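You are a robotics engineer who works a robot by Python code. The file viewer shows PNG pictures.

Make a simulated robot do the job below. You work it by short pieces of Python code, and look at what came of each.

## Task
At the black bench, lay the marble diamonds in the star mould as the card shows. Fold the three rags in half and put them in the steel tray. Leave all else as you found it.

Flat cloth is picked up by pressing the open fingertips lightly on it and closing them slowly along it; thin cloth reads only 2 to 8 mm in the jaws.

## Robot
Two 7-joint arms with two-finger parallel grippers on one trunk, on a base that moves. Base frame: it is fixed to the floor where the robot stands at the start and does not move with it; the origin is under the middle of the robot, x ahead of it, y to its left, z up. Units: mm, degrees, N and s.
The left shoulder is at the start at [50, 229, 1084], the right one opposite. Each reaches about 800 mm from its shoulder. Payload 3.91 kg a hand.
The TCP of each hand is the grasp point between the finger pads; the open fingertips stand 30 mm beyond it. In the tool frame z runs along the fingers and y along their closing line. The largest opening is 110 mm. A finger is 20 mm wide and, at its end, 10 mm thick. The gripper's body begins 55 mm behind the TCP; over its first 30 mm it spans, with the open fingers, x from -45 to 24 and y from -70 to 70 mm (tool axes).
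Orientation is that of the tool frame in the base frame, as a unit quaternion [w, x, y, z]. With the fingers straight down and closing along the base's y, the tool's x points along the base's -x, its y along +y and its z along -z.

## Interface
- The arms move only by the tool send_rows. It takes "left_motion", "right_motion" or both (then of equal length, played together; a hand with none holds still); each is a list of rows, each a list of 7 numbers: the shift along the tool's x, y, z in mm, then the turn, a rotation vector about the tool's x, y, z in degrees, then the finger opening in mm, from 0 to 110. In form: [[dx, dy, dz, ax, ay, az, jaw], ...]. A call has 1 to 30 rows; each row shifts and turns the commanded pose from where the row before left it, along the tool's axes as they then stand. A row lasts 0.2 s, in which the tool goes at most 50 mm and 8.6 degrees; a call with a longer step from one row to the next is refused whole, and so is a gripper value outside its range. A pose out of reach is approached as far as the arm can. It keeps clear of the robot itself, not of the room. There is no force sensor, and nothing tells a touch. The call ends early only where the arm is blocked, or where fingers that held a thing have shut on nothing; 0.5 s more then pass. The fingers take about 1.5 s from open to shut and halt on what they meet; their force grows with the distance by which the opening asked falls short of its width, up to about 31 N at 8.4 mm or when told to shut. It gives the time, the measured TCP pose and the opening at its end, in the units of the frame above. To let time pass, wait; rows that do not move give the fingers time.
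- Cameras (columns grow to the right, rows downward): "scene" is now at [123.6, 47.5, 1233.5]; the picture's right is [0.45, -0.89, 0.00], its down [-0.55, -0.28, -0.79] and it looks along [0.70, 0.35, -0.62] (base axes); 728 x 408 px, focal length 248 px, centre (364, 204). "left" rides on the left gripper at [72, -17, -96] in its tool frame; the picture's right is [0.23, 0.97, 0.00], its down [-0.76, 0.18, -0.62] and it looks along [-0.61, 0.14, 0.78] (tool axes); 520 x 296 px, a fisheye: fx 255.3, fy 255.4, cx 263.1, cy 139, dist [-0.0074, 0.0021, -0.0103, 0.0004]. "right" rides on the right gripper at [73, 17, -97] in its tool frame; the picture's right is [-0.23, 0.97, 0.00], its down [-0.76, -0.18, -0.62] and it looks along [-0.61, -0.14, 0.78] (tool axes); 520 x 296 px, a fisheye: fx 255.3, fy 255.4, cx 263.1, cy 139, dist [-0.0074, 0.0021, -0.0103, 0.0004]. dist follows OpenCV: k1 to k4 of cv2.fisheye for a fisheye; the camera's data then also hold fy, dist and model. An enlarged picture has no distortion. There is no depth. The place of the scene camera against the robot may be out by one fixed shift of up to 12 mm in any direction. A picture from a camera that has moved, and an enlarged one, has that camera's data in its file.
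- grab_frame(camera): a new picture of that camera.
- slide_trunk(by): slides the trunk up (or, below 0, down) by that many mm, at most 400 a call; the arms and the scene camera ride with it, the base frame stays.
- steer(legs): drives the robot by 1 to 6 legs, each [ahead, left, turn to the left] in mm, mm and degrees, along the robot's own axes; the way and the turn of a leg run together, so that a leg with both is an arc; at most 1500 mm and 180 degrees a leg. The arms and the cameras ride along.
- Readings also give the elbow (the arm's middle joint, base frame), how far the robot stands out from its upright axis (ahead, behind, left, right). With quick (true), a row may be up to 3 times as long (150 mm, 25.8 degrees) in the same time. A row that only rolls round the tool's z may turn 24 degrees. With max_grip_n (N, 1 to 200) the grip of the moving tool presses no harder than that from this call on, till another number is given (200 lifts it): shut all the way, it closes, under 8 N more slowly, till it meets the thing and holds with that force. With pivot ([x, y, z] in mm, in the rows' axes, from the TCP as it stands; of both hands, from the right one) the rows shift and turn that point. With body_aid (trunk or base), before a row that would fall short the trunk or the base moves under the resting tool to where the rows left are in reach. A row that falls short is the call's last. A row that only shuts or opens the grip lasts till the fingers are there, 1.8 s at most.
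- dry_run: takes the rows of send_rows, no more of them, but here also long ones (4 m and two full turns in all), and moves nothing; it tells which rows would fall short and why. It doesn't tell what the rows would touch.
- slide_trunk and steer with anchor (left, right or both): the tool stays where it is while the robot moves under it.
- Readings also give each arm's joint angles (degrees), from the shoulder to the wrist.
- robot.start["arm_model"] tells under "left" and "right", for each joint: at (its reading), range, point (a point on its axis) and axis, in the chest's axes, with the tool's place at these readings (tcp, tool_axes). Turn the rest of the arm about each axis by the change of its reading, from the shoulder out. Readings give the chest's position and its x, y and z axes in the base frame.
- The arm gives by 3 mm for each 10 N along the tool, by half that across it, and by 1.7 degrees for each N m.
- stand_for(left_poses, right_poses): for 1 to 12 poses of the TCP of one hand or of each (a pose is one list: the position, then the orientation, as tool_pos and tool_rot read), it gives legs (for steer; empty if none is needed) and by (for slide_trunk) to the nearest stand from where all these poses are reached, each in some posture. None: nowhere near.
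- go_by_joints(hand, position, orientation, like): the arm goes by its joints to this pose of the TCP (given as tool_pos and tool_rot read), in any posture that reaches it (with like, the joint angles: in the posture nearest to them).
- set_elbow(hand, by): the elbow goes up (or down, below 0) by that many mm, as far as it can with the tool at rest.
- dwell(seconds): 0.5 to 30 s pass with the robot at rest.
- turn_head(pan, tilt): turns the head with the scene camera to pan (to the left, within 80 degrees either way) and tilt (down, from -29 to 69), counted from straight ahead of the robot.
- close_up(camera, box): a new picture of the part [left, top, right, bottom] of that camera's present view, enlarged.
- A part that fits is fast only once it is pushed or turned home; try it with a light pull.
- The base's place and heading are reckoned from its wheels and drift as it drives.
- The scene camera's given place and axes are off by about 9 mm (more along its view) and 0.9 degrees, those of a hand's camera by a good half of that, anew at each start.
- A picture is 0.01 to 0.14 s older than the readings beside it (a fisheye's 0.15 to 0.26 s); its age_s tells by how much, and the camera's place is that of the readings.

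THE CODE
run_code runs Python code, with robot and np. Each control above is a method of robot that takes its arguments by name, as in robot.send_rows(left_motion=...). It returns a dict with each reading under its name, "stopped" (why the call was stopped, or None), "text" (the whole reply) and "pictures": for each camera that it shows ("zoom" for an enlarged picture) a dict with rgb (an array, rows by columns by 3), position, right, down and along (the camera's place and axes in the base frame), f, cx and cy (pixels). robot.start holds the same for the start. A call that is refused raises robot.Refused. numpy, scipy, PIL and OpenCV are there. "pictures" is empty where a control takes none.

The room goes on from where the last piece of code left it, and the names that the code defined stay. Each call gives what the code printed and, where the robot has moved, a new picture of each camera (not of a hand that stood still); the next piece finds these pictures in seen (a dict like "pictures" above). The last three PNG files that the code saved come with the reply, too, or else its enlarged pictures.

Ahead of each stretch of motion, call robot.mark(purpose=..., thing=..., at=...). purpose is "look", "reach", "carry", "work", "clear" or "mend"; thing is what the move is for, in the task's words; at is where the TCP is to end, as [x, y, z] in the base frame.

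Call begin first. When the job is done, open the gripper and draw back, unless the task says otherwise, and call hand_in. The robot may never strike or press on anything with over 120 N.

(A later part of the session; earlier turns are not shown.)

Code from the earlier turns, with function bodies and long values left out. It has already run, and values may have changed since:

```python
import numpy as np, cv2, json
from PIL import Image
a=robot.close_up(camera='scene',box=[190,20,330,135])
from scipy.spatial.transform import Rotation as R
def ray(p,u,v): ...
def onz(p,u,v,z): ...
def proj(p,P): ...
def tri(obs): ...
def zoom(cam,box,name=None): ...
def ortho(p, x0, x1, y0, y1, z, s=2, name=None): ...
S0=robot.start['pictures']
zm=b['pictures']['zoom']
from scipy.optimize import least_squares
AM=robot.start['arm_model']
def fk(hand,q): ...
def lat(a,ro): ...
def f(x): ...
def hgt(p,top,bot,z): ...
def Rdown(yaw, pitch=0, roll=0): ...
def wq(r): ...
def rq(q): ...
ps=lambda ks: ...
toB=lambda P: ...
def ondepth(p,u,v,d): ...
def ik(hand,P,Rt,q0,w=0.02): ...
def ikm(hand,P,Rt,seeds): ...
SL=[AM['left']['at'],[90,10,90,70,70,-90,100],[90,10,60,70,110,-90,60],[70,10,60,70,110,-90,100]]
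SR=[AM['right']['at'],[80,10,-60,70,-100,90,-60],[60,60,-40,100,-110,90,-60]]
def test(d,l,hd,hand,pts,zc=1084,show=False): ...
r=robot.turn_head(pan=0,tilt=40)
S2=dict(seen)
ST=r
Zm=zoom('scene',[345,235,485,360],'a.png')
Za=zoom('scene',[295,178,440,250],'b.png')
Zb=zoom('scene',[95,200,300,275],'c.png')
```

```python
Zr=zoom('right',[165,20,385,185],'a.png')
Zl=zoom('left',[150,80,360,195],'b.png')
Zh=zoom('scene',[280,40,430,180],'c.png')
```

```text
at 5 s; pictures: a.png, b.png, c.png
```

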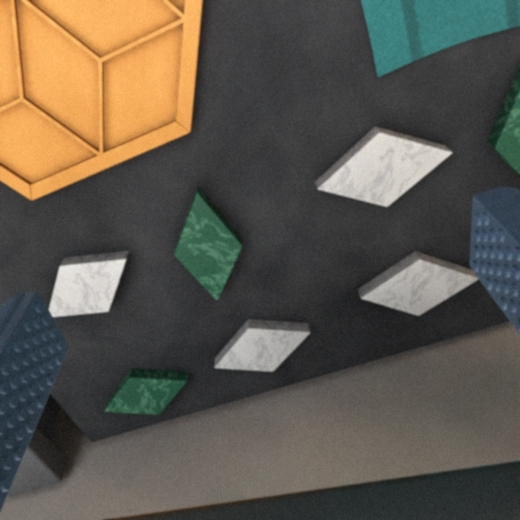

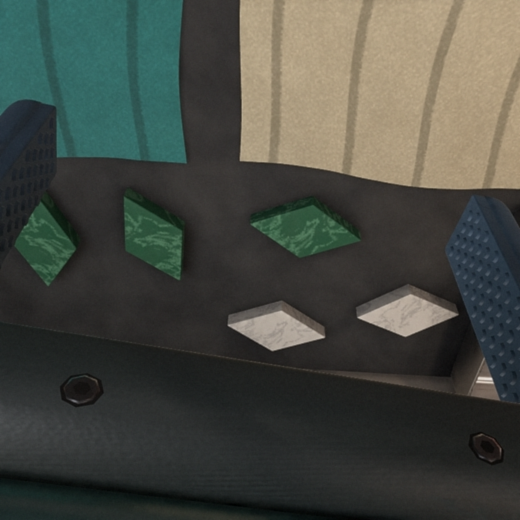

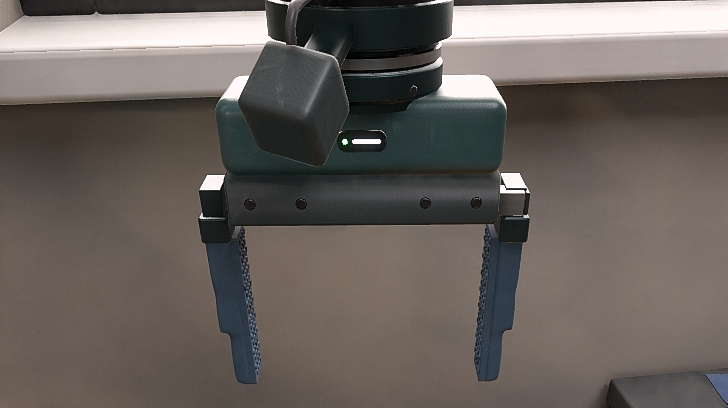

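```python
from scipy.ndimage import map_coordinates, gaussian_filter, gaussian_filter1d
def camR(p): return np.stack([p['right'],p['down'],p['along']],1)
def corr(p,d):
    Rc=camR(p); U,_,Vt=np.linalg.svd(Rc); Rc=U@Vt
    Rn=Rc@R.from_rotvec(np.radians(d[3:6])).as_matrix()
    q=dict(p); q['position']=p['position']+Rc@np.asarray(d[:3]); q['right'],q['down'],q['along']=Rn.T
    return q
def rz(a): 
    c,s=np.cos(np.radians(a)),np.sin(np.radians(a)); return np.array([[c,-s,0],[s,c,0],[0,0,1.]])
def feat(p,kind):
    key='_f'+kind
    if key not in p:
        im=p['rgb'].astype(float)
        f={'L':im.mean(2),'G':im[...,1]-0.5*(im[...,0]+im[...,2]),'O':im[...,0]-im[...,2]}[kind]
        p[key]=gaussian_filter(f,0.7)
    return p[key]
def measure(p,pc,A,B,kind,sign,w,n=8,t0=0.15,ref=None,minG=1.0):
    # edge A->B (3D); normal points toward 3D point ref; sign=+1: feature rises toward ref
    ts=np.linspace(t0,1-t0,n); P=A[None]+ts[:,None]*(B-A)[None]
    uv=proj(pc,P); tg=proj(pc,P+0.01*(B-A))-uv; L=np.linalg.norm(tg,axis=1,keepdims=True); tg/=L
    nr=np.stack([-tg[:,1],tg[:,0]],1)
    s=np.sign(((proj(pc,P+ref*0.1)-uv)*nr).sum(1)); nr*=s[:,None]
    F=feat(p,kind); H,W=F.shape
    hw=max(1.,L.mean()*100*(1-2*t0)/n/2)
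    o=np.arange(-w-1,w+1.01,0.25); l=np.linspace(-hw,hw,7)
    X=uv[:,None,None,:]+o[None,:,None,None]*nr[:,None,None,:]+l[None,None,:,None]*tg[:,None,None,:]
    pr=map_coordinates(F,[X[...,1]-0.5,X[...,0]-0.5],order=1,mode='nearest').mean(2)
    g=gaussian_filter1d(pr,2,axis=1,order=1)*4*sign
    out=[]
    for i in range(n):
        if not (3<uv[i,0]<W-3 and 3<uv[i,1]<H-3): continue
        if '_mask' in p and not p['_mask'][int(uv[i,1]),int(uv[i,0])]: continue
        j=np.argmax(g[i,4:-4])+4
        if g[i,j]<minG or j in (4,len(o)-5): continue
        den=g[i,j-1]-2*g[i,j]+g[i,j+1]; dj=0.5*(g[i,j-1]-g[i,j+1])/den if den<0 else 0
        out.append((ts[i],*(uv[i]+(o[j]+dj*0.25)*nr[i]),*nr[i],g[i,j]))
    return np.array(out).reshape(-1,6)
def rhomb(a): return np.array([[a*3**.5/2,0,0],[0,a/2,0],[-a*3**.5/2,0,0],[0,-a/2,0]])
def dia_edges(Rm,c,a,T):
    # c = centre of the top face; returns array [12,2,3]: 4 top, 4 bottom, 4 upright; and inward normals
    top=rhomb(a)@Rm.T+c; bot=top-T*Rm[:,2]
    return np.array([[top[i],top[(i+1)%4]] for i in range(4)]+[[bot[i],bot[(i+1)%4]] for i in range(4)])
def dia_meas(p,pc,E,green,w,inner=False):
    c=E[:4,0].mean(0); up=E[0,0]-E[4,0]; out=[]
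    for i in range(4):
        mid=E[i].mean(0); t=E[i,1]-E[i,0]; nin=np.cross(up,t); nin/=np.linalg.norm(nin)
        vis=(pc['position']-mid)@(-nin)>0
        k=i+4 if vis else i
        m=measure(p,pc,E[k,0],E[k,1],'G' if green else 'L',+1,w,ref=nin)
        out+= [(k,*x) for x in m]
        if vis and inner:
            wp=np.linalg.norm(proj(pc,E[i].mean(0))-proj(pc,E[i+4].mean(0)))
            if (pc['position']-mid)@(-nin)/np.linalg.norm(pc['position']-mid)>0.15:
                m=measure(p,pc,E[i,0],E[i,1],'L',+1,min(w,3),ref=nin); out+=[(i,*x) for x in m]
    return np.array(out).reshape(-1,7)
def eres(pc,E,M):
    if len(M)==0: return np.zeros(0)
    k=M[:,0].astype(int); P=E[k,0]+M[:,1:2]*(E[k,1]-E[k,0])
    return ((proj(pc,P)-M[:,2:4])*M[:,4:6]).sum(1)
def pockets(a):
    # centre (mould frame), long-axis angle
    return [(np.array([np.cos(np.radians(60*i)),np.sin(np.radians(60*i)),0])*a*3**.5/2,60*i) for i in range(6)]+[(np.array([np.cos(np.radians(60*i+30)),np.sin(np.radians(60*i+30)),0])*a*1.5,60*i+120) for i in range(6)]
def mould_local(a,i1,i2,ro,dp):
    E=[];N=[]
    for c,ang in pockets(a):
        V=rhomb(a)@rz(ang).T+c; ns=[];ds=[]
        for i in range(4):
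            t=V[(i+1)%4]-V[i]; n=np.cross([0,0,1],t); n/=np.linalg.norm(n)
            outer=abs(-(n@V[i])-a*3**.5)<1e-3
            ns.append(n); ds.append(n@V[i]+(i2 if outer else i1))
        W=[np.r_[np.linalg.solve(np.array([ns[i-1][:2],ns[i][:2]]),[ds[i-1],ds[i]]),0] for i in range(4)]
        for i in range(4): E.append([W[i],W[(i+1)%4]]); N.append(ns[i])
    E=np.array(E); Eb=E-[0,0,dp]
    O=np.array([[ro*np.cos(np.radians(30+60*i)),ro*np.sin(np.radians(30+60*i)),0] for i in range(6)])
    Eo=np.array([[O[i],O[(i+1)%6]] for i in range(6)]); No=[-(e.mean(0))/np.linalg.norm(e.mean(0)) for e in Eo]
    return np.concatenate([E,Eb,Eo]),np.array(N+N+No)
def mould_meas(p,pc,E,N,w,skip=(),bottom=True,n=6):
    out=[]
    for k in range(48):
        if k//4 in skip: continue
        mid=E[k].mean(0); v=pc['position']-mid; f=v@N[k]/np.linalg.norm(v)
        if f>0.12:
            out+=[(k,*x) for x in measure(p,pc,E[k,0],E[k,1],'L',-1,w,ref=N[k],n=n,t0=0.2)]
            if bottom and f>0.3: out+=[(k+48,*x) for x in measure(p,pc,E[k+48,0],E[k+48,1],'L',+1,w,ref=N[k],n=n,t0=0.28)]
        elif f<-0.05:
            out+=[(k,*x) for x in measure(p,pc,E[k,0],E[k,1],'L',-1,w,ref=N[k],n=n,t0=0.2)]
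    for k in range(96,102):
        mid=E[k].mean(0); v=pc['position']-mid; f=v@N[k]/np.linalg.norm(v)
        if abs(f)>0.1 or f>0: out+=[(k,*x) for x in measure(p,pc,E[k,0],E[k,1],'L',+1,w,ref=N[k],n=2*n,t0=0.08)]
    return np.array(out).reshape(-1,7)
def draw(p,pc,Es,Ms=(),name=None,s=2):
    im=cv2.resize(p['rgb'],None,fx=s,fy=s,interpolation=cv2.INTER_CUBIC).copy()
    for E in Es:
        for e in E:
            pts=proj(pc,e[0]+np.linspace(0,1,6)[:,None]*(e[1]-e[0]))*s-0.5
            cv2.polylines(im,[np.round(pts*16).astype(np.int32)],False,(0,120,255),1,cv2.LINE_AA,4)
    for M in Ms:
        for m in M: cv2.circle(im,(int((m[2]*s-.5)*16),int((m[3]*s-.5)*16)),24,(255,0,0),-1,cv2.LINE_AA,4)
    if name: Image.fromarray(im).save(name)
    return im
uv=np.array([(366,175),(300,113),(385,101),(457,161),(444,245),(347,262),(275,189),(323,49),(468,91),(537,229),(429,345),(247,278),(216,126),(232,49),(402,27),(559,145),(551,343),(316,387),(164,205)],float)
# lat order starts with inner vertex at +30 deg, tip at 0 deg
def f(x):
    L=lat(x[5],x[6]); W=R.from_rotvec(np.radians(x[2:5])).apply(L)+[x[0],x[1],838]
    return (proj(Zm,W)-uv).ravel()
r=least_squares(f,[580,147,0,0,9,48,108]); print(r.x,np.std(r.fun))
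x=np.r_[r.x[:5],r.x[5],1.2,1.2,r.x[6],4.]
def mE(x):
    E,N=mould_local(*x[5:10]); Rm=R.from_rotvec(np.radians(x[2:5])).as_matrix()
    return E@Rm.T+[x[0],x[1],838],N@Rm.T
for w in (3,2,2):
    E,N=mE(x); M=mould_meas(Zm,Zm,E,N,w)
    s=least_squares(lambda x:eres(Zm,mE(x)[0],M),x,loss='soft_l1',f_scale=0.3); x=s.x; print(x,len(M),np.median(abs(s.fun)))
xm=x
draw(Zm,Zm,[],[M],'a.png')
```

```text
[588.16 146.73  -0.11   0.     9.61  50.09 109.87] 0.6419891057800482
[588.63 146.52  -0.07   0.09   9.65  50.68   0.93   0.91 110.08   3.85] 398 0.11237293604549142
[588.63 146.52  -0.07   0.11   9.65  50.68   0.93   0.89 110.09   3.85] 405 0.11259388400352197
[588.63 146.52  -0.07   0.11   9.65  50.68   0.93   0.89 110.09   3.85] 405 0.11277012684959115
at 5 s; pictures: a.png
```

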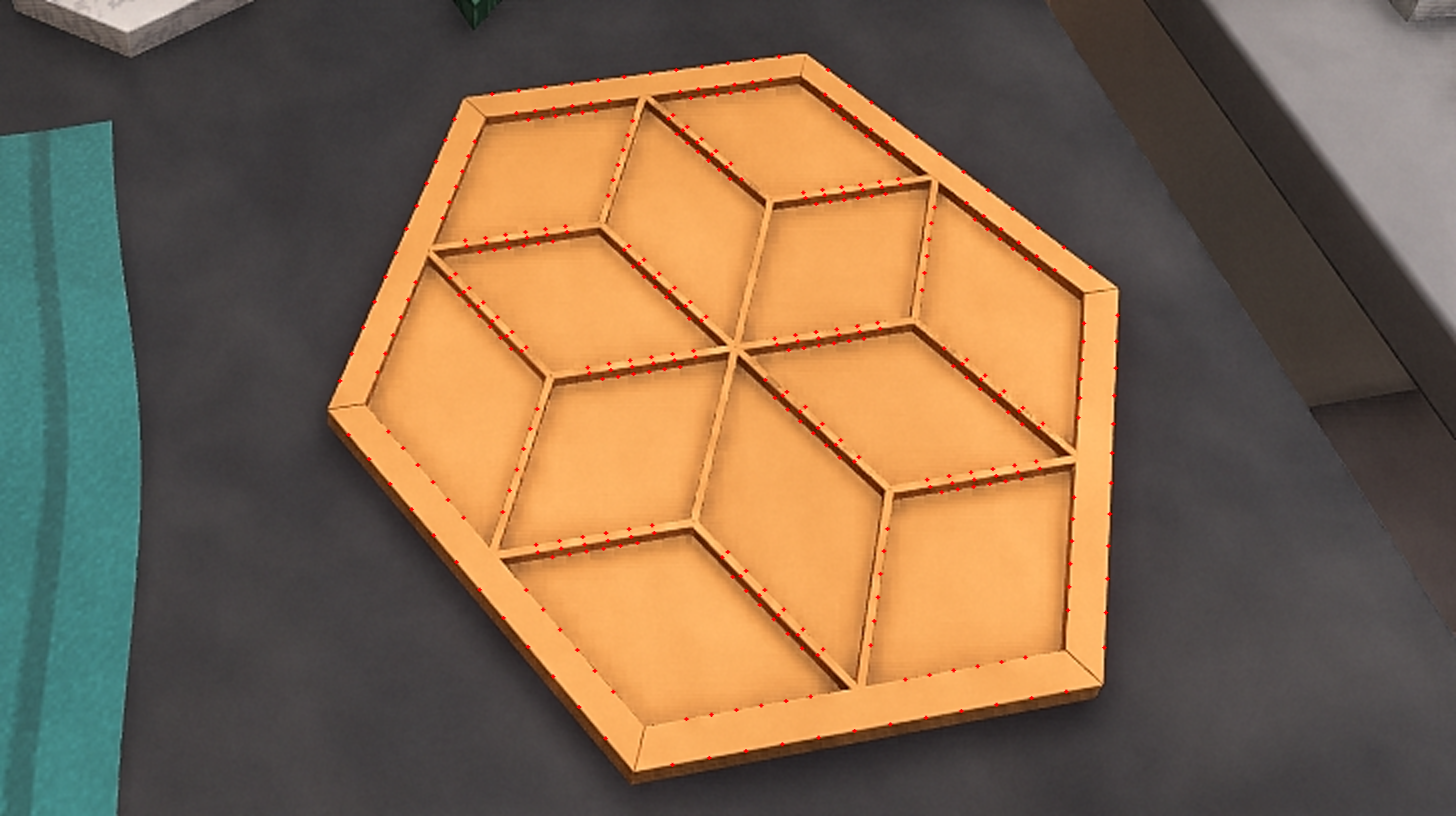

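```python
DC={'w3':(Za,[(41,160),(130,131),(206,162),(116,193)]),'w2':(Za,[(288,133),(356,95),(442,110),(378,150)]),'g1':(Za,[(489,99),(549,63),(635,78),(578,115)]),
'w4':(Za,[(51,298),(147,256),(238,290),(141,334)]),'g2':(Za,[(360,247),(414,189),(463,250),(408,313)]),'w1':(Za,[(537,257),(587,200),(686,207),(643,264)]),
'w6':(Zb,[(18,200),(110,160),(171,171),(80,212)]),'w5':(Zb,[(230,141),(311,113),(360,135),(279,163)]),'g6':(Zb,[(123,266),(221,229),(273,258),(175,295)]),
'g5':(Zb,[(370,232),(399,176),(454,197),(429,257)]),'g4':(Zb,[(517,190),(572,140),(594,184),(538,236)]),'g3':(Zb,[(629,194),(673,143),(706,186),(663,238)])}
names=list(DC)
DP={}
for k,(p,pts) in DC.items():
    W=np.array([onz(p,*u,843) for u in pts]); d1=W[0]-W[2]; d2=W[1]-W[3]; d=d1 if np.linalg.norm(d1)>np.linalg.norm(d2) else d2
    DP[k]=np.array([*W.mean(0)[:2],(np.degrees(np.arctan2(d[1],d[0]))+90)%180-90]); print(k,DP[k],np.linalg.norm(d))
# point picks in hand pictures (top corners)
HC=[('right',Zr,'w4',[(316,187),(378,135),(453,153),(387,207)]),('right',Zr,'w2',[(215,368),(248,328),(311,331),(275,372)]),('right',Zr,'g2',[(200,193),(242,245),(217,299),(175,253)]),('right',Zr,'g1',[(104,411),(131,377),(187,380),(156,415)]),
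('left',Zl,'w5',[(228,328),(279,308),(325,336),(273,351)]),('left',Zl,'w6',[(356,318),(408,294),(459,317),(406,337)]),('left',Zl,'g6',[(249,225),(314,205),(362,239),(299,257)]),('left',Zl,'g5',[(124,196),(184,230),(181,280),(124,247)])]
def topc(k,x,z,a=45.8): return rhomb(a)@rz(x[2]).T+[x[0],x[1],z]
def f(x):
    dz=x[0]; ds,dr,dl=x[1:7],x[7:13],x[13:19]; out=[ds/[5,5,7,.5,.5,.5],dr/[2.5,2.5,3.5,.3,.3,.3],dl/[2.5,2.5,3.5,.3,.3,.3]]
    for i,k in enumerate(names):
        T=topc(k,x[20+3*i:23+3*i],843+dz,x[19]); p,pts=DC[k]; U=proj(corr(p,ds),T)
        for u in pts: d=U-u; out.append(d[np.argmin((d**2).sum(1))]/1.0)
        for h,p,kk,pts in HC:
            if kk==k:
                U=proj(corr(p,dr if h=='right' else dl),T)
                for u in pts: d=U-u; out.append(d[np.argmin((d**2).sum(1))]/1.5)
    return np.concatenate(out)
x0=np.r_[np.zeros(19),45.8,np.concatenate([DP[k] for k in names])]
s=least_squares(f,x0); print(s.x[:20],np.std(s.fun)); xb=s.x
C=np.linalg.inv(s.jac.T@s.jac); print(np.sqrt(np.diag(C))[:20])
```

```text
w3 [804.7  345.55  89.23] 79.19179864543871
w2 [835.56 229.05 -76.29] 78.94285999024859
g1 [863.42 127.78 -76.71] 79.42980361540158
w4 [717.76 324.19 -86.33] 79.06769032615308
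g2 [746.08 209.76  -3.91] 78.13778828191755
w1 [757.3  118.56 -65.51] 79.07955108399425
w6 [714.57 754.41 -71.89] 77.80981157436916
w5 [756.51 658.43 -85.73] 79.70390386450693
g6 [657.73 654.66 -85.7 ] 79.10671028849247
g5 [692.48 552.83  37.18] 77.46733116608888
g4 [715.26 477.89   5.29] 78.85155615300009
g3 [713.35 410.04  10.05] 78.40150891371209
[-28.75  -8.64   9.3   22.91  -0.04   0.69   0.45  -1.5    0.09   7.36   0.27  -0.19   0.16   0.48   1.9  -13.34  -0.23   0.21  -0.39  46.12] 0.8521238366186069
[4.41 2.81 2.75 3.19 0.2  0.19 0.17 2.17 2.11 2.72 0.25 0.26 0.22 2.43 2.06 2.63 0.25 0.27 0.22 0.53]
at 5 s; pictures: none, as the robot has not moved
```

```python
VIEWS=[('scene',Za,['w3','w2','g1','w4','g2','w1'],False),('scene',Zb,['w6','w5','g6','g5','g4','g3'],False),('scene',Zm,[],True),
('right',Zr,['w4','w2','g2','g1','w3','w1'],True),('left',Zl,['w5','w6','g6','g5'],False)]
def unpack(x):
    return dict(z=x[0],scene=x[1:7],right=x[7:13],left=x[13:19],a=x[19],T=x[20],m=x[21:24],ma=x[24],hm=x[25],d={k:x[26+3*i:29+3*i] for i,k in enumerate(names)})
def dE(u,k): d=u['d'][k]; return dia_edges(rz(d[2]),np.array([d[0],d[1],u['z']+u['T']]),u['a'],u['T'])
EL1,NL1=mould_local(1,0.93/50.68,0.9/50.68,110.09/50.68,3.85/50.68)
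def mEu(u): Rm=rz(u['m'][2]); return u['ma']*EL1@Rm.T+[u['m'][0],u['m'][1],u['z']+u['hm']],NL1@Rm.T
zt0=843+xb[0]-11.7
pc=corr(Zm,xb[1:7]); cm=onz(pc,366.5,175.5,zt0+7)
x=np.r_[zt0,xb[1:19],46.1,11.7,cm[:2],9.6,50.9,7,xb[20:]]
# mould start from the scene view alone
u=unpack(x)
def g(y):
    u['m']=y[:3];u['ma']=y[3]; return eres(pc,mEu(u)[0],M)
y=least_squares(g,[*cm[:2],9.6,50.9]).x; x[21:25]=y; print(y)
for w in (4,3,2,2):
    u=unpack(x); MS=[]
    for cam,p,ks,mo in VIEWS:
        pc=corr(p,u[cam])
        for k in ks: MS.append((cam,p,k,dia_meas(p,pc,dE(u,k),k[0]=='g',w,inner=(k[0]=='w'))))
        if mo: MS.append((cam,p,'m',mould_meas(p,pc,*mEu(u),w,bottom=(cam=='scene'))))
    def f(x):
        u=unpack(x); out=[u['scene']/[6,6,9,.5,.5,.5]*.3,u['right']/[3,3,4,.3,.3,.3]*.3,u['left']/[3,3,4,.3,.3,.3]*.3]
        Em=mEu(u)[0]
        for cam,p,k,Mm in MS: out.append(eres(corr(p,u[cam]),Em if k=='m' else dE(u,k),Mm))
        return np.concatenate(out)
    s=least_squares(f,x,loss='soft_l1',f_scale=0.4); x=s.x; print(x[:26],np.median(abs(s.fun)))
u=unpack(x); xg=x
for nm,(cam,p,ks,mo) in zip(('a.png','b.png','c.png'),(VIEWS[0],VIEWS[3],VIEWS[4])):
    draw(p,corr(p,u[cam]),[dE(u,k) for k in ks],[m[3] for m in MS if m[1] is p],nm)
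```

```text
[602.41 149.57   8.91  51.5 ]
[807.37  -7.79   9.39  18.72   0.07   0.43   0.4   -0.8    0.55   3.45   0.53  -0.13   0.16  -0.05   0.85 -23.2   -0.26   0.54  -0.26  46.7   11.87 599.07
 151.1    9.09  51.26   7.08] 0.10955054345453719
[807.53  -7.6    9.28  18.47   0.08   0.43   0.39  -0.75   0.6    3.45   0.49  -0.18   0.14  -0.06   0.78 -23.42  -0.28   0.52  -0.27  46.72  11.87 599.25
 150.77   9.09  51.31   6.96] 0.10938390772812004
[807.54  -7.55   9.26  18.35   0.09   0.44   0.39  -0.72   0.64   3.44   0.48  -0.19   0.13  -0.07   0.74 -23.47  -0.28   0.52  -0.27  46.73  11.88 599.29
 150.63   9.1   51.33   6.91] 0.11041820571845162
[807.54  -7.55   9.26  18.35   0.08   0.44   0.39  -0.71   0.65   3.44   0.49  -0.2    0.13  -0.07   0.73 -23.47  -0.28   0.51  -0.27  46.73  11.88 599.28
 150.62   9.1   51.33   6.92] 0.11031674944334229
at 5 s; pictures: a.png, b.png, c.png
```

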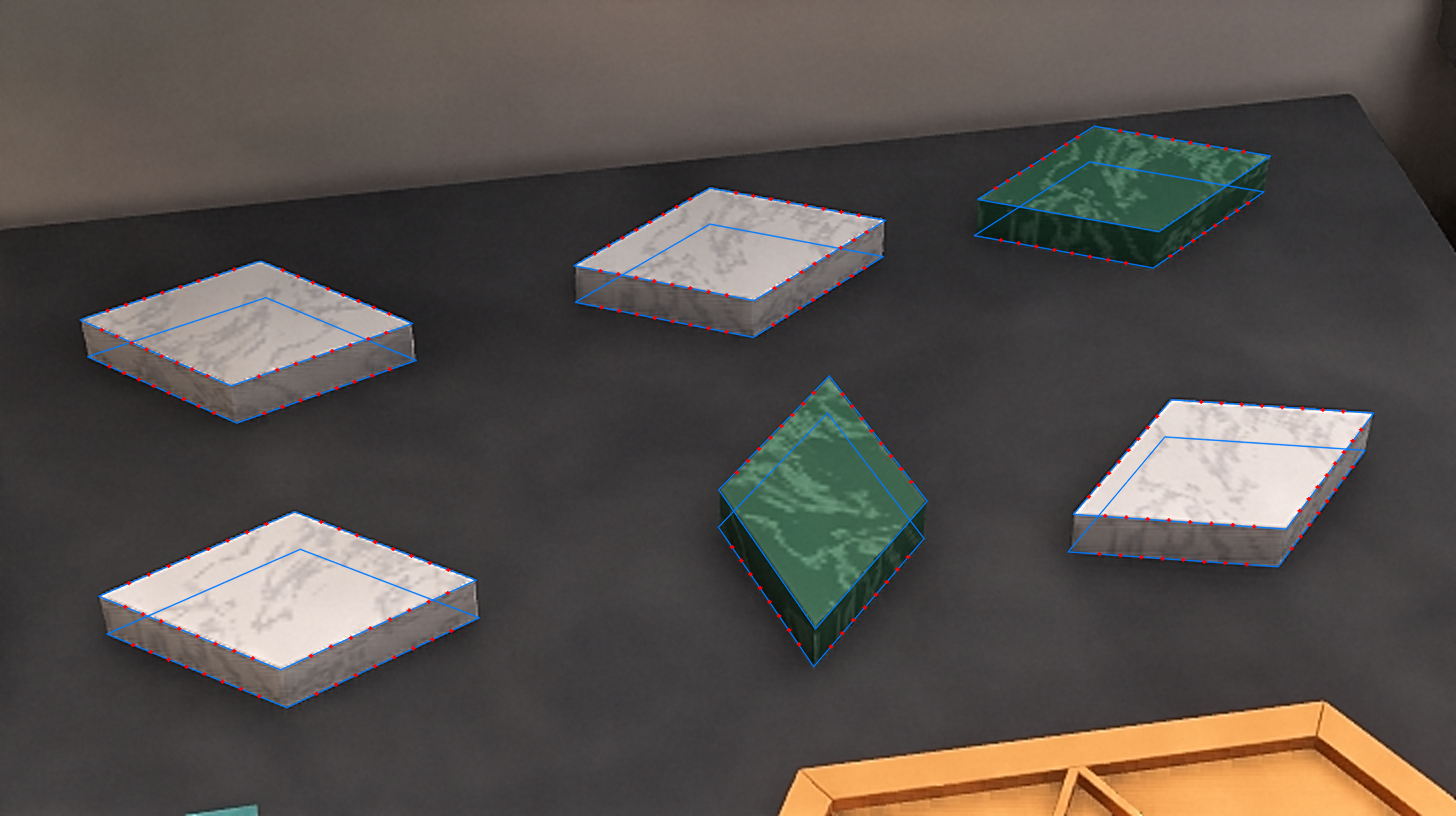

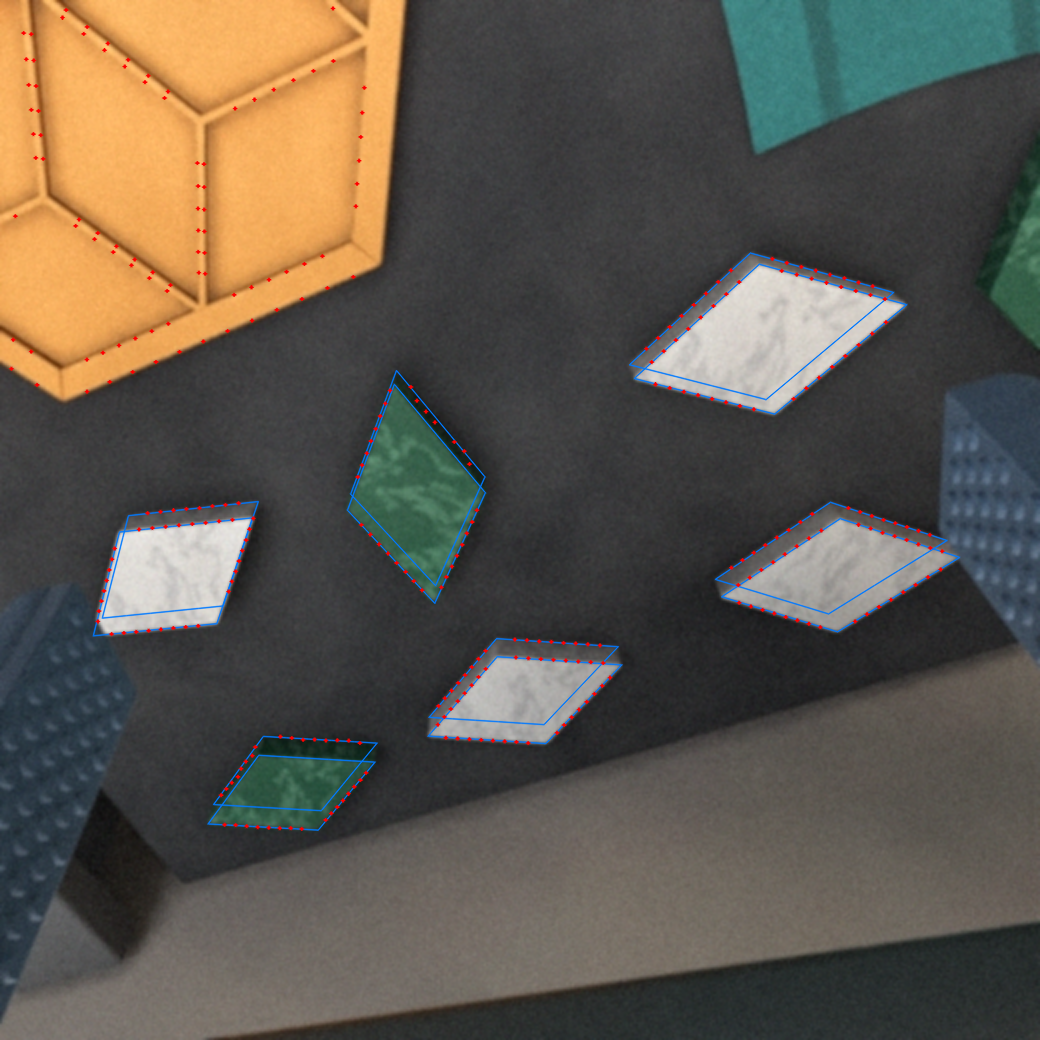

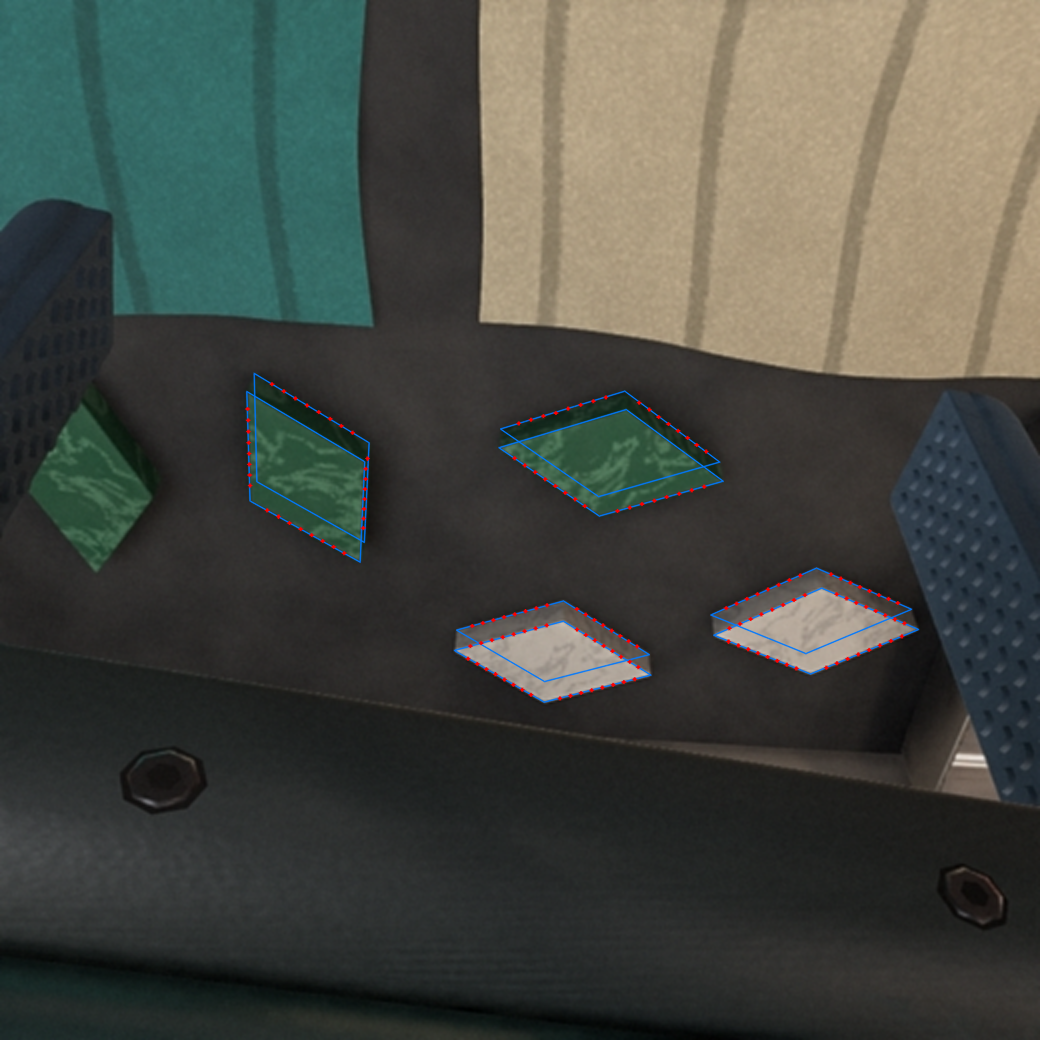

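```python
FR=[zoom('right',[125,85,215,175]),zoom('right',[345,45,435,135])]
FL=[zoom('left',[115,55,205,145]),zoom('left',[305,90,395,180])]
Zh2=zoom('scene',[295,115,420,185],'c.png')
Image.fromarray(np.hstack([p['rgb'] for p in FR])).save('a.png');Image.fromarray(np.hstack([p['rgb'] for p in FL])).save('b.png')
def tpose(st,h): return np.array(st[h+'_tool_pos'],float),rq(st[h+'_tool_rot']).as_matrix()
for h,F in (('right',FR),('left',FL)):
    P,Rt=tpose(ST,h)
    print(h,Rt.T@(F[0]['position']-P))
    for p,sg in zip(F,(-1,1)):
        T=np.array([[10,55*sg,30],[-10,55*sg,30]])@Rt.T+P
        print(proj(p,T).ravel(),proj(corr(p,u[h]),T).ravel())
P,Rt=tpose(ST,'right'); T=np.array([[10,55,30],[10,65,30],[10,-55,30],[10,-65,30]])@Rt.T+P
print(proj(Zh2,T).ravel(),proj(corr(Zh2,u['scene']),T).ravel())
```

```text
right [ 72.69  16.66 -96.84]
[291.81 154.27 362.13 283.7 ] [291.68 156.81 363.64 289.32]
[ 59.22 212.07  57.7  342.04] [ 77.54 207.04  75.36 340.99]
left [ 71.76 -15.35 -96.24]
[323.91 129.75 326.38 280.  ] [383.89 166.95 380.47 293.26]
[260.05 119.25 187.65 253.09] [184.19 132.39 125.01 247.26]
[156.21 390.52 118.76 390.78 568.71 387.64 606.27 387.37] [161.28 351.2  121.87 351.71 594.38 345.57 633.71 345.06]
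at 5 s; pictures: c.png, a.png, b.png
```

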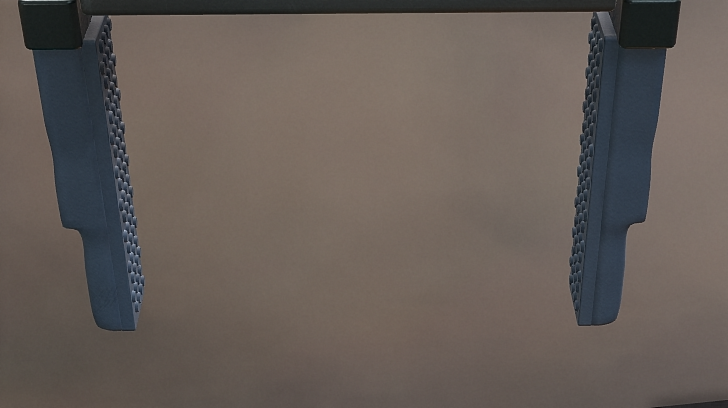

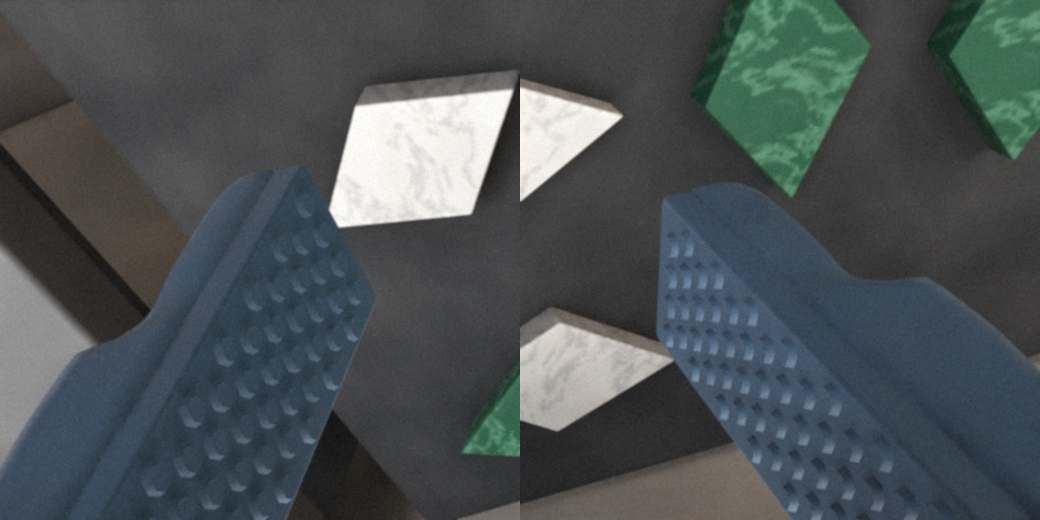

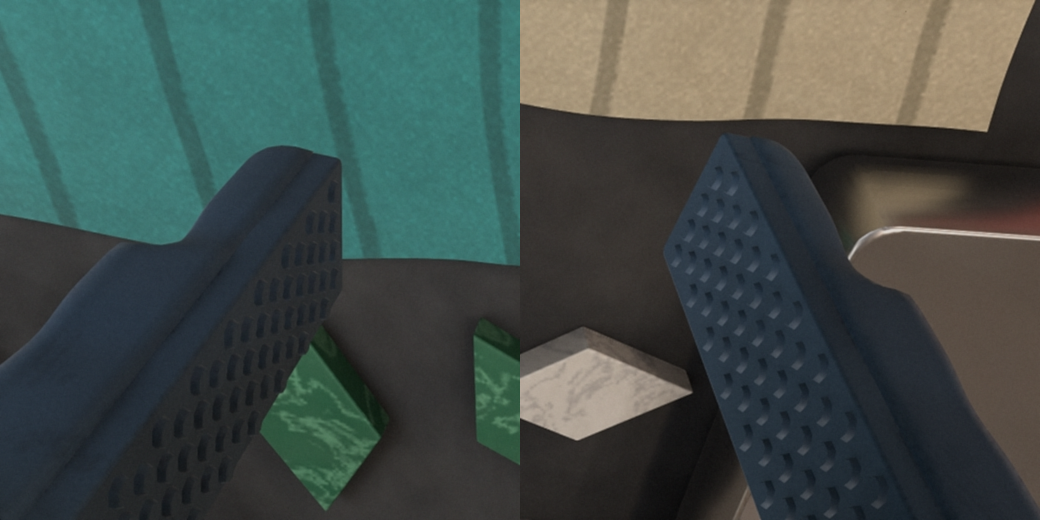

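```python
TIP={'right':[(FR[0],(1,-1),(301,167)),(FR[0],(-1,-1),(377,297)),(FR[1],(1,1),(143,200)),(FR[1],(-1,1),(138,333))],
     'left':[(FL[0],(1,-1),(341,158)),(FL[0],(-1,-1),(341,290)),(FL[1],(1,1),(205,133)),(FL[1],(-1,1),(143,255))]}
STIP=[(Zh2,(1,1),(135,330)),(Zh2,(1,-1),(579,325))]
def shift(p,v): q=dict(p); q['position']=p['position']+v; return q
def f(x):
    u=unpack(x); e=x[62:]; ea={'right':e[0:3],'left':e[3:6],'scene':np.zeros(3)}; wx,wy=e[6:8]
    out=[u['scene']/[7,7,14,.5,.5,.5]*.3,u['right']/[3,3,10,.4,.4,.4]*.3,u['left']/[3,3,10,.4,.4,.4]*.3,e[:6]/2.5*.3,[(wx-9.5)/1*.3,(wy-55.7)/0.7*.3]]
    Em=mEu(u)[0]
    for cam,p,k,Mm in MS: out.append(0.5*eres(shift(corr(p,u[cam]),ea[cam]),Em if k=='m' else dE(u,k),Mm))
    for h in TIP:
        P,Rt=tpose(ST,h)
        for p,sg,uv in TIP[h]: out.append((proj(corr(p,u[h]),P+Rt@[wx*sg[0],wy*sg[1],30])-uv)/2*.3)
    P,Rt=tpose(ST,'right')
    for p,sg,uv in STIP: out.append((proj(corr(p,u['scene']),ea['right']+P+Rt@[wx*sg[0],wy*sg[1],30])-uv)/1.5*.3)
    return np.concatenate(out)
s=least_squares(f,np.r_[xg,np.zeros(6),9.5,55.7],loss='soft_l1',f_scale=0.4); xg2=s.x
print(xg2[:26],xg2[62:]); print(s.fun[-20:]/.15)
print(np.sqrt(np.diag(np.linalg.inv(s.jac.T@s.jac)))[:26]*.3)
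u=unpack(xg2)
for k in names: print(k,u['d'][k])
```

```text
[795.78  -3.91  13.4   21.91   0.08   0.61   0.54  -4.89  -0.51  10.17   0.5   -0.32   0.33   1.57  -0.3  -14.06  -0.25   0.34  -0.09  47.45  12.07 602.67
 144.58   8.86  52.12   7.09] [ 1.8   0.41 -0.62 -1.41 -0.89  1.9   9.68 55.97]
[ 1.1  -1.69 -2.38  1.5   1.1  -1.16 -1.29  3.05 -0.27  0.88  0.1  -0.65 -0.19  1.88  0.54 -2.79  0.37  1.74 -1.36 -0.56]
[2.74 2.3  2.07 3.21 0.05 0.1  0.08 0.33 0.32 1.14 0.08 0.11 0.1  0.64 0.5  1.36 0.16 0.2  0.1  0.38 0.11 2.21 2.74 0.12 0.42 0.22]
w3 [828.58 346.31  88.5 ]
w2 [858.66 226.07 -77.43]
g1 [885.38 121.24 -77.13]
w4 [738.33 325.63 -87.13]
g2 [766.2  207.21  -4.98]
w1 [776.13 113.33 -66.24]
w6 [741.49 768.53 -73.88]
w5 [783.64 669.88 -86.06]
g6 [681.53 667.02 -86.38]
g5 [715.42 561.17  35.63]
g4 [738.07 483.64   4.84]
g3 [735.45 413.97   9.24]
at 5 s; pictures: none, as the robot has not moved
```

```python
CAL={k:u[k].copy() for k in ('scene','right','left')}
Zc=zoom('scene',[120,20,300,215],'a.png')
Zs=zoom('scene',[195,5,315,85],'b.png')
Zc0=a['pictures']['zoom']
c0=corr(Zc0,CAL['scene']); c2=corr(Zc,CAL['scene'])
sc=corr(S2['scene'],CAL['scene']); s0=corr(S0['scene'],CAL['scene'])
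print('bench corners',onz(corr(Za,CAL['scene']),677,47,796),onz(corr(Za,CAL['scene']),0,114,796),onz(corr(Zb,CAL['scene']),75,121,796),onz(sc,547,366,796),onz(sc,372,405,796))
print('old view',onz(s0,70,186,796),onz(s0,478,286,796),onz(corr(zm,CAL['scene']),358,263,803))
print(proj(Zc,onz(S2['scene'],208,180,900)),proj(Zc,onz(S2['scene'],135,31,1200)))
```

```text
bench corners [939.76  47.16 796.  ] [881.65 419.8  796.  ] [814.17 843.15 796.  ] [480.97 -24.83 796.  ] [438.69 229.31 796.  ]
old view [ 299.07 1109.32  796.  ] [470.6 -19.3 796. ] [599.61 148.12 803.  ]
[359.76 334.79] [206.98  22.99]
at 5 s; pictures: a.png, b.png
```

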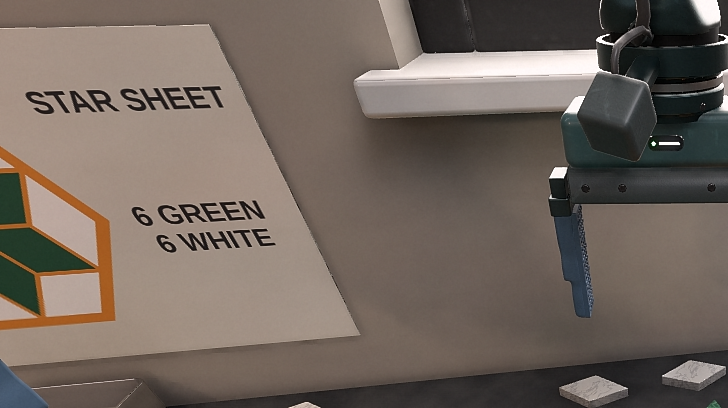

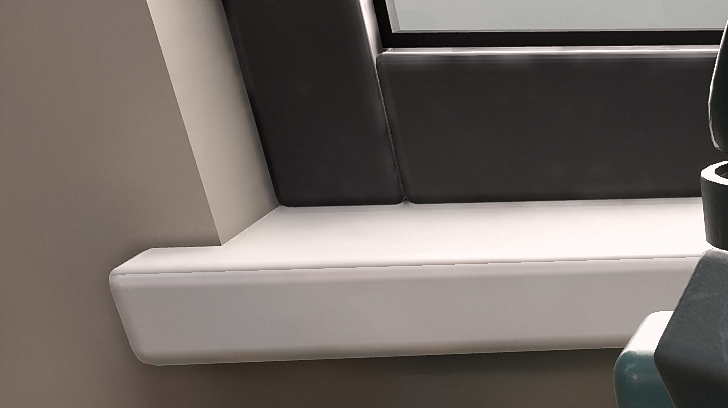

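```python
ZT=796.
th=np.radians(8.95); Bx=np.array([np.cos(th),np.sin(th)]); By=np.array([-np.sin(th),np.cos(th)]); B0=np.array([480.,-25.])
off=np.array([3.,-3.5,0]) # old stand -> new stand, from the mould
c0=shift(corr(Zc0,CAL['scene']),off); cs=corr(Zs,CAL['scene'])
for o in ([(c0,557,381),(c2,360,335)],[(c0,514,37),(c2,210,24)],[(c0,613,97),(cs,108,273)],[(c0,617,137),(cs,142,366)],[(c0,661,88),(cs,221,245)]):
    X,e=tri(o); print(toB(X),X[2],e)
print('back edge',toB([939.76,47.16]),toB([881.65,419.8]),toB([814.17,843.15]))
for k in names: print(k,toB(u['d'][k]))
print(toB(ST['chest position']))
```

```text
[477.84 571.42] 862.245624972323 [np.float64(1.458138579124223), np.float64(1.458138579124275)]
[572.52 620.88] 1152.5210556629463 [np.float64(0.448990476574916), np.float64(0.44899047657499175)]
[462.14 475.83] 1120.3608162199025 [np.float64(0.19689972582945225), np.float64(0.1968997258294435)]
[465.64 476.66] 1090.6003499181156 [np.float64(0.2561845594251164), np.float64(0.256184559424959)]
[490.13 444.02] 1124.335043516688 [np.float64(0.5097279808210828), np.float64(0.5097279808212096)]
back edge [465.39  -0.24] [465.96 376.9 ] [465.16 805.59]
w3 [402.1  312.56]
w2 [413.1 189.1]
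g1 [423.19  81.4 ]
w4 [309.73 306.17]
g2 [318.84 184.85]
w1 [314.04  90.57]
w6 [381.76 743.19]
w5 [408.04 639.18]
g6 [306.74 652.24]
g5 [323.75 542.41]
g4 [334.06 462.29]
g3 [320.63 393.88]
[-218.25  298.29]
at 5 s; pictures: none, as the robot has not moved
```

```python
Zw=zoom('right',[440,60,520,170],'a.png')
for uv in [(262,255),(330,272),(418,295),(600,345)]:
    P=onz(shift(s0,off),*uv,0); print(uv,toB(P))
Image.fromarray(S0['scene']['rgb'][220:380,230:560]).resize((1320,640),Image.BICUBIC).save('b.png')
```

```text
(262, 255) [ 460.94 1039.03]
(330, 272) [466.89 582.01]
(418, 295) [467.54  70.99]
(600, 345) [ 456.24 -757.33]
at 5 s; pictures: a.png, b.png
```

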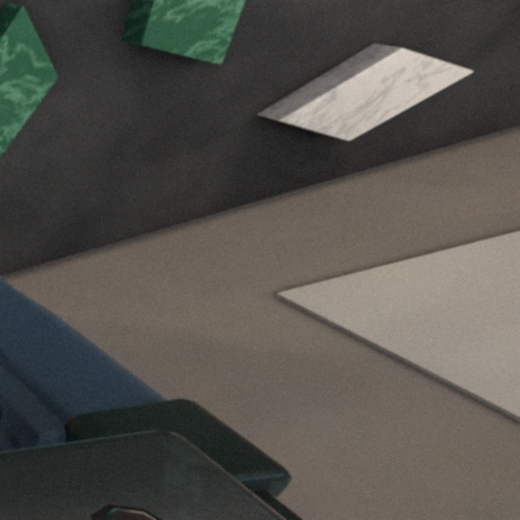

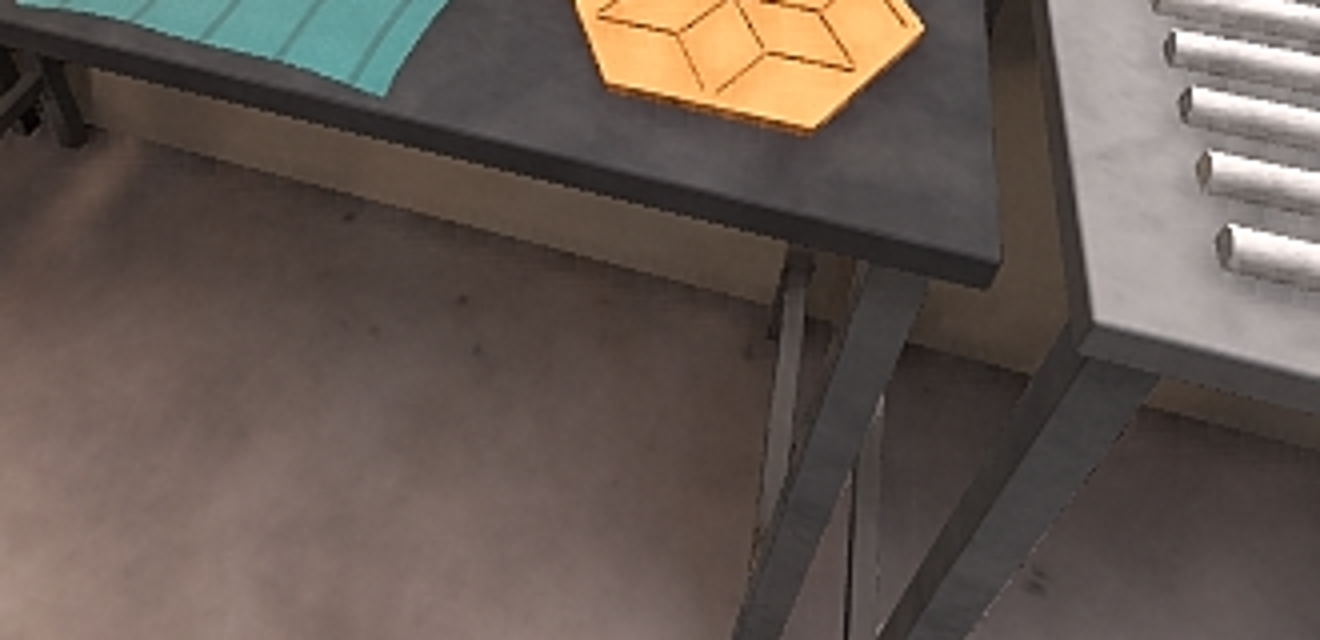

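```python
X,e=tri([(c2,360,335),(shift(corr(Zw,CAL['right']),xg2[62:65]),276,293)]); print(toB(X),X[2],e)
for uv in [(200,165),(500,238),(760,302),(1020,370),(1300,445)]:
    P=onz(shift(s0,off),230+uv[0]/4,220+uv[1]/4,0); print(uv,toB(P))
def ondepth(p,u_,v,d):
    r_=ray(p,u_,v); t=(d-toB(p['position'])[0])/(r_[:2]@Bx); P=p['position']+t*r_; return np.r_[toB(P),P[2]]
print(ondepth(cs,150,247,480),ondepth(cs,221,245,480))
for d in (430,440,450): print(ondepth(cs,110,272,d),ondepth(cs,142,366,d))
CH=np.array(ST['chest position']); CR=np.array(ST['chest axes']).T
def reach(h,P,Rt,seed=None):
    return ikm(h,CR.T@(np.array(P)-CH),CR.T@Rt,[seed] if seed is not None else (SR if h=='right' else SL))
for h,k,yw in [('right','g1',-47),('right','g1',72.9),('right','w2',-47),('right','w3',-61.5),('left','w3',-61.5),('left','w3',58.5),('left','w5',-56),('left','w6',-44)]:
    q,e,mg=reach(h,[*u['d'][k][:2],833],Rdown(yw).as_matrix()); print(h,k,yw,q.round(),round(e),round(mg))
```

```text
[472.18 569.94] 864.6182066446394 [np.float64(0.5368504413371034), np.float64(0.5368504413369988)]
(200, 165) [450.79 904.65]
(500, 238) [460.99 425.89]
(760, 302) [467.69  60.34]
(1020, 370) [ 468.03 -266.02]
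(1300, 445) [ 466.02 -578.24]
[ 480.    465.23 1125.32] [ 480.    441.34 1125.32]
[ 430.    463.41 1125.87] [ 430.    463.99 1097.96]
[ 440.    467.   1124.29] [ 440.    467.6  1095.84]
[ 450.    470.6  1122.72] [ 450.    471.2  1093.72]
right g1 -47 [  84.   -6.  -91.    8.  -91.   83. -119.] 16 6
right g1 72.9 [ 104.   13. -131.   80.  -90.   51. -172.] 154 0
right w2 -47 [  84.  -16.  -95.    8.  -87.   82. -109.] 17 6
right w3 -61.5 [ 84. -23. -90.  15. -94.  81. -80.] 40 0
left w3 -61.5 [ 84.  10. -89.  46.  86. -85. -26.] 0 30
left w3 58.5 [ 81.  10. -84.  46.  81. -87.  94.] 0 28
left w5 -56 [ 76.  48. -75.  55.  80. -88. -50.] 0 27
left w6 -44 [ 70.  56. -64.  52.  76. -90. -51.] 0 25
at 5 s; pictures: none, as the robot has not moved
```

```python
def box(x0,x1,y0,y1,z0,z1):
    V=np.array([[x,y,z] for x in (x0,x1) for y in (y0,y1) for z in (z0,z1)],float)
    return np.array([[V[i],V[j]] for i in range(8) for j in range(i+1,8) if bin(i^j).count('1')==1])
P,Rt=tpose(robot.start,'left')
Es=[box(-45,24,-62,62,-85,-55)@Rt.T+P,box(-10,10,-65,-55,-40,30)@Rt.T+P]
im=draw(S0['scene'],s0,Es,s=5); Image.fromarray(im[0:1050,300:1500]).save('a.png')
P,Rt=tpose(robot.start,'right')
Es=[box(-45,24,-62,62,-85,-55)@Rt.T+P,box(-10,10,55,65,-40,30)@Rt.T+P]
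im=draw(S0['scene'],s0,Es,s=5); Image.fromarray(im[0:1100,2150:3350]).save('b.png')
```

```text
at 5 s; pictures: a.png, b.png
```

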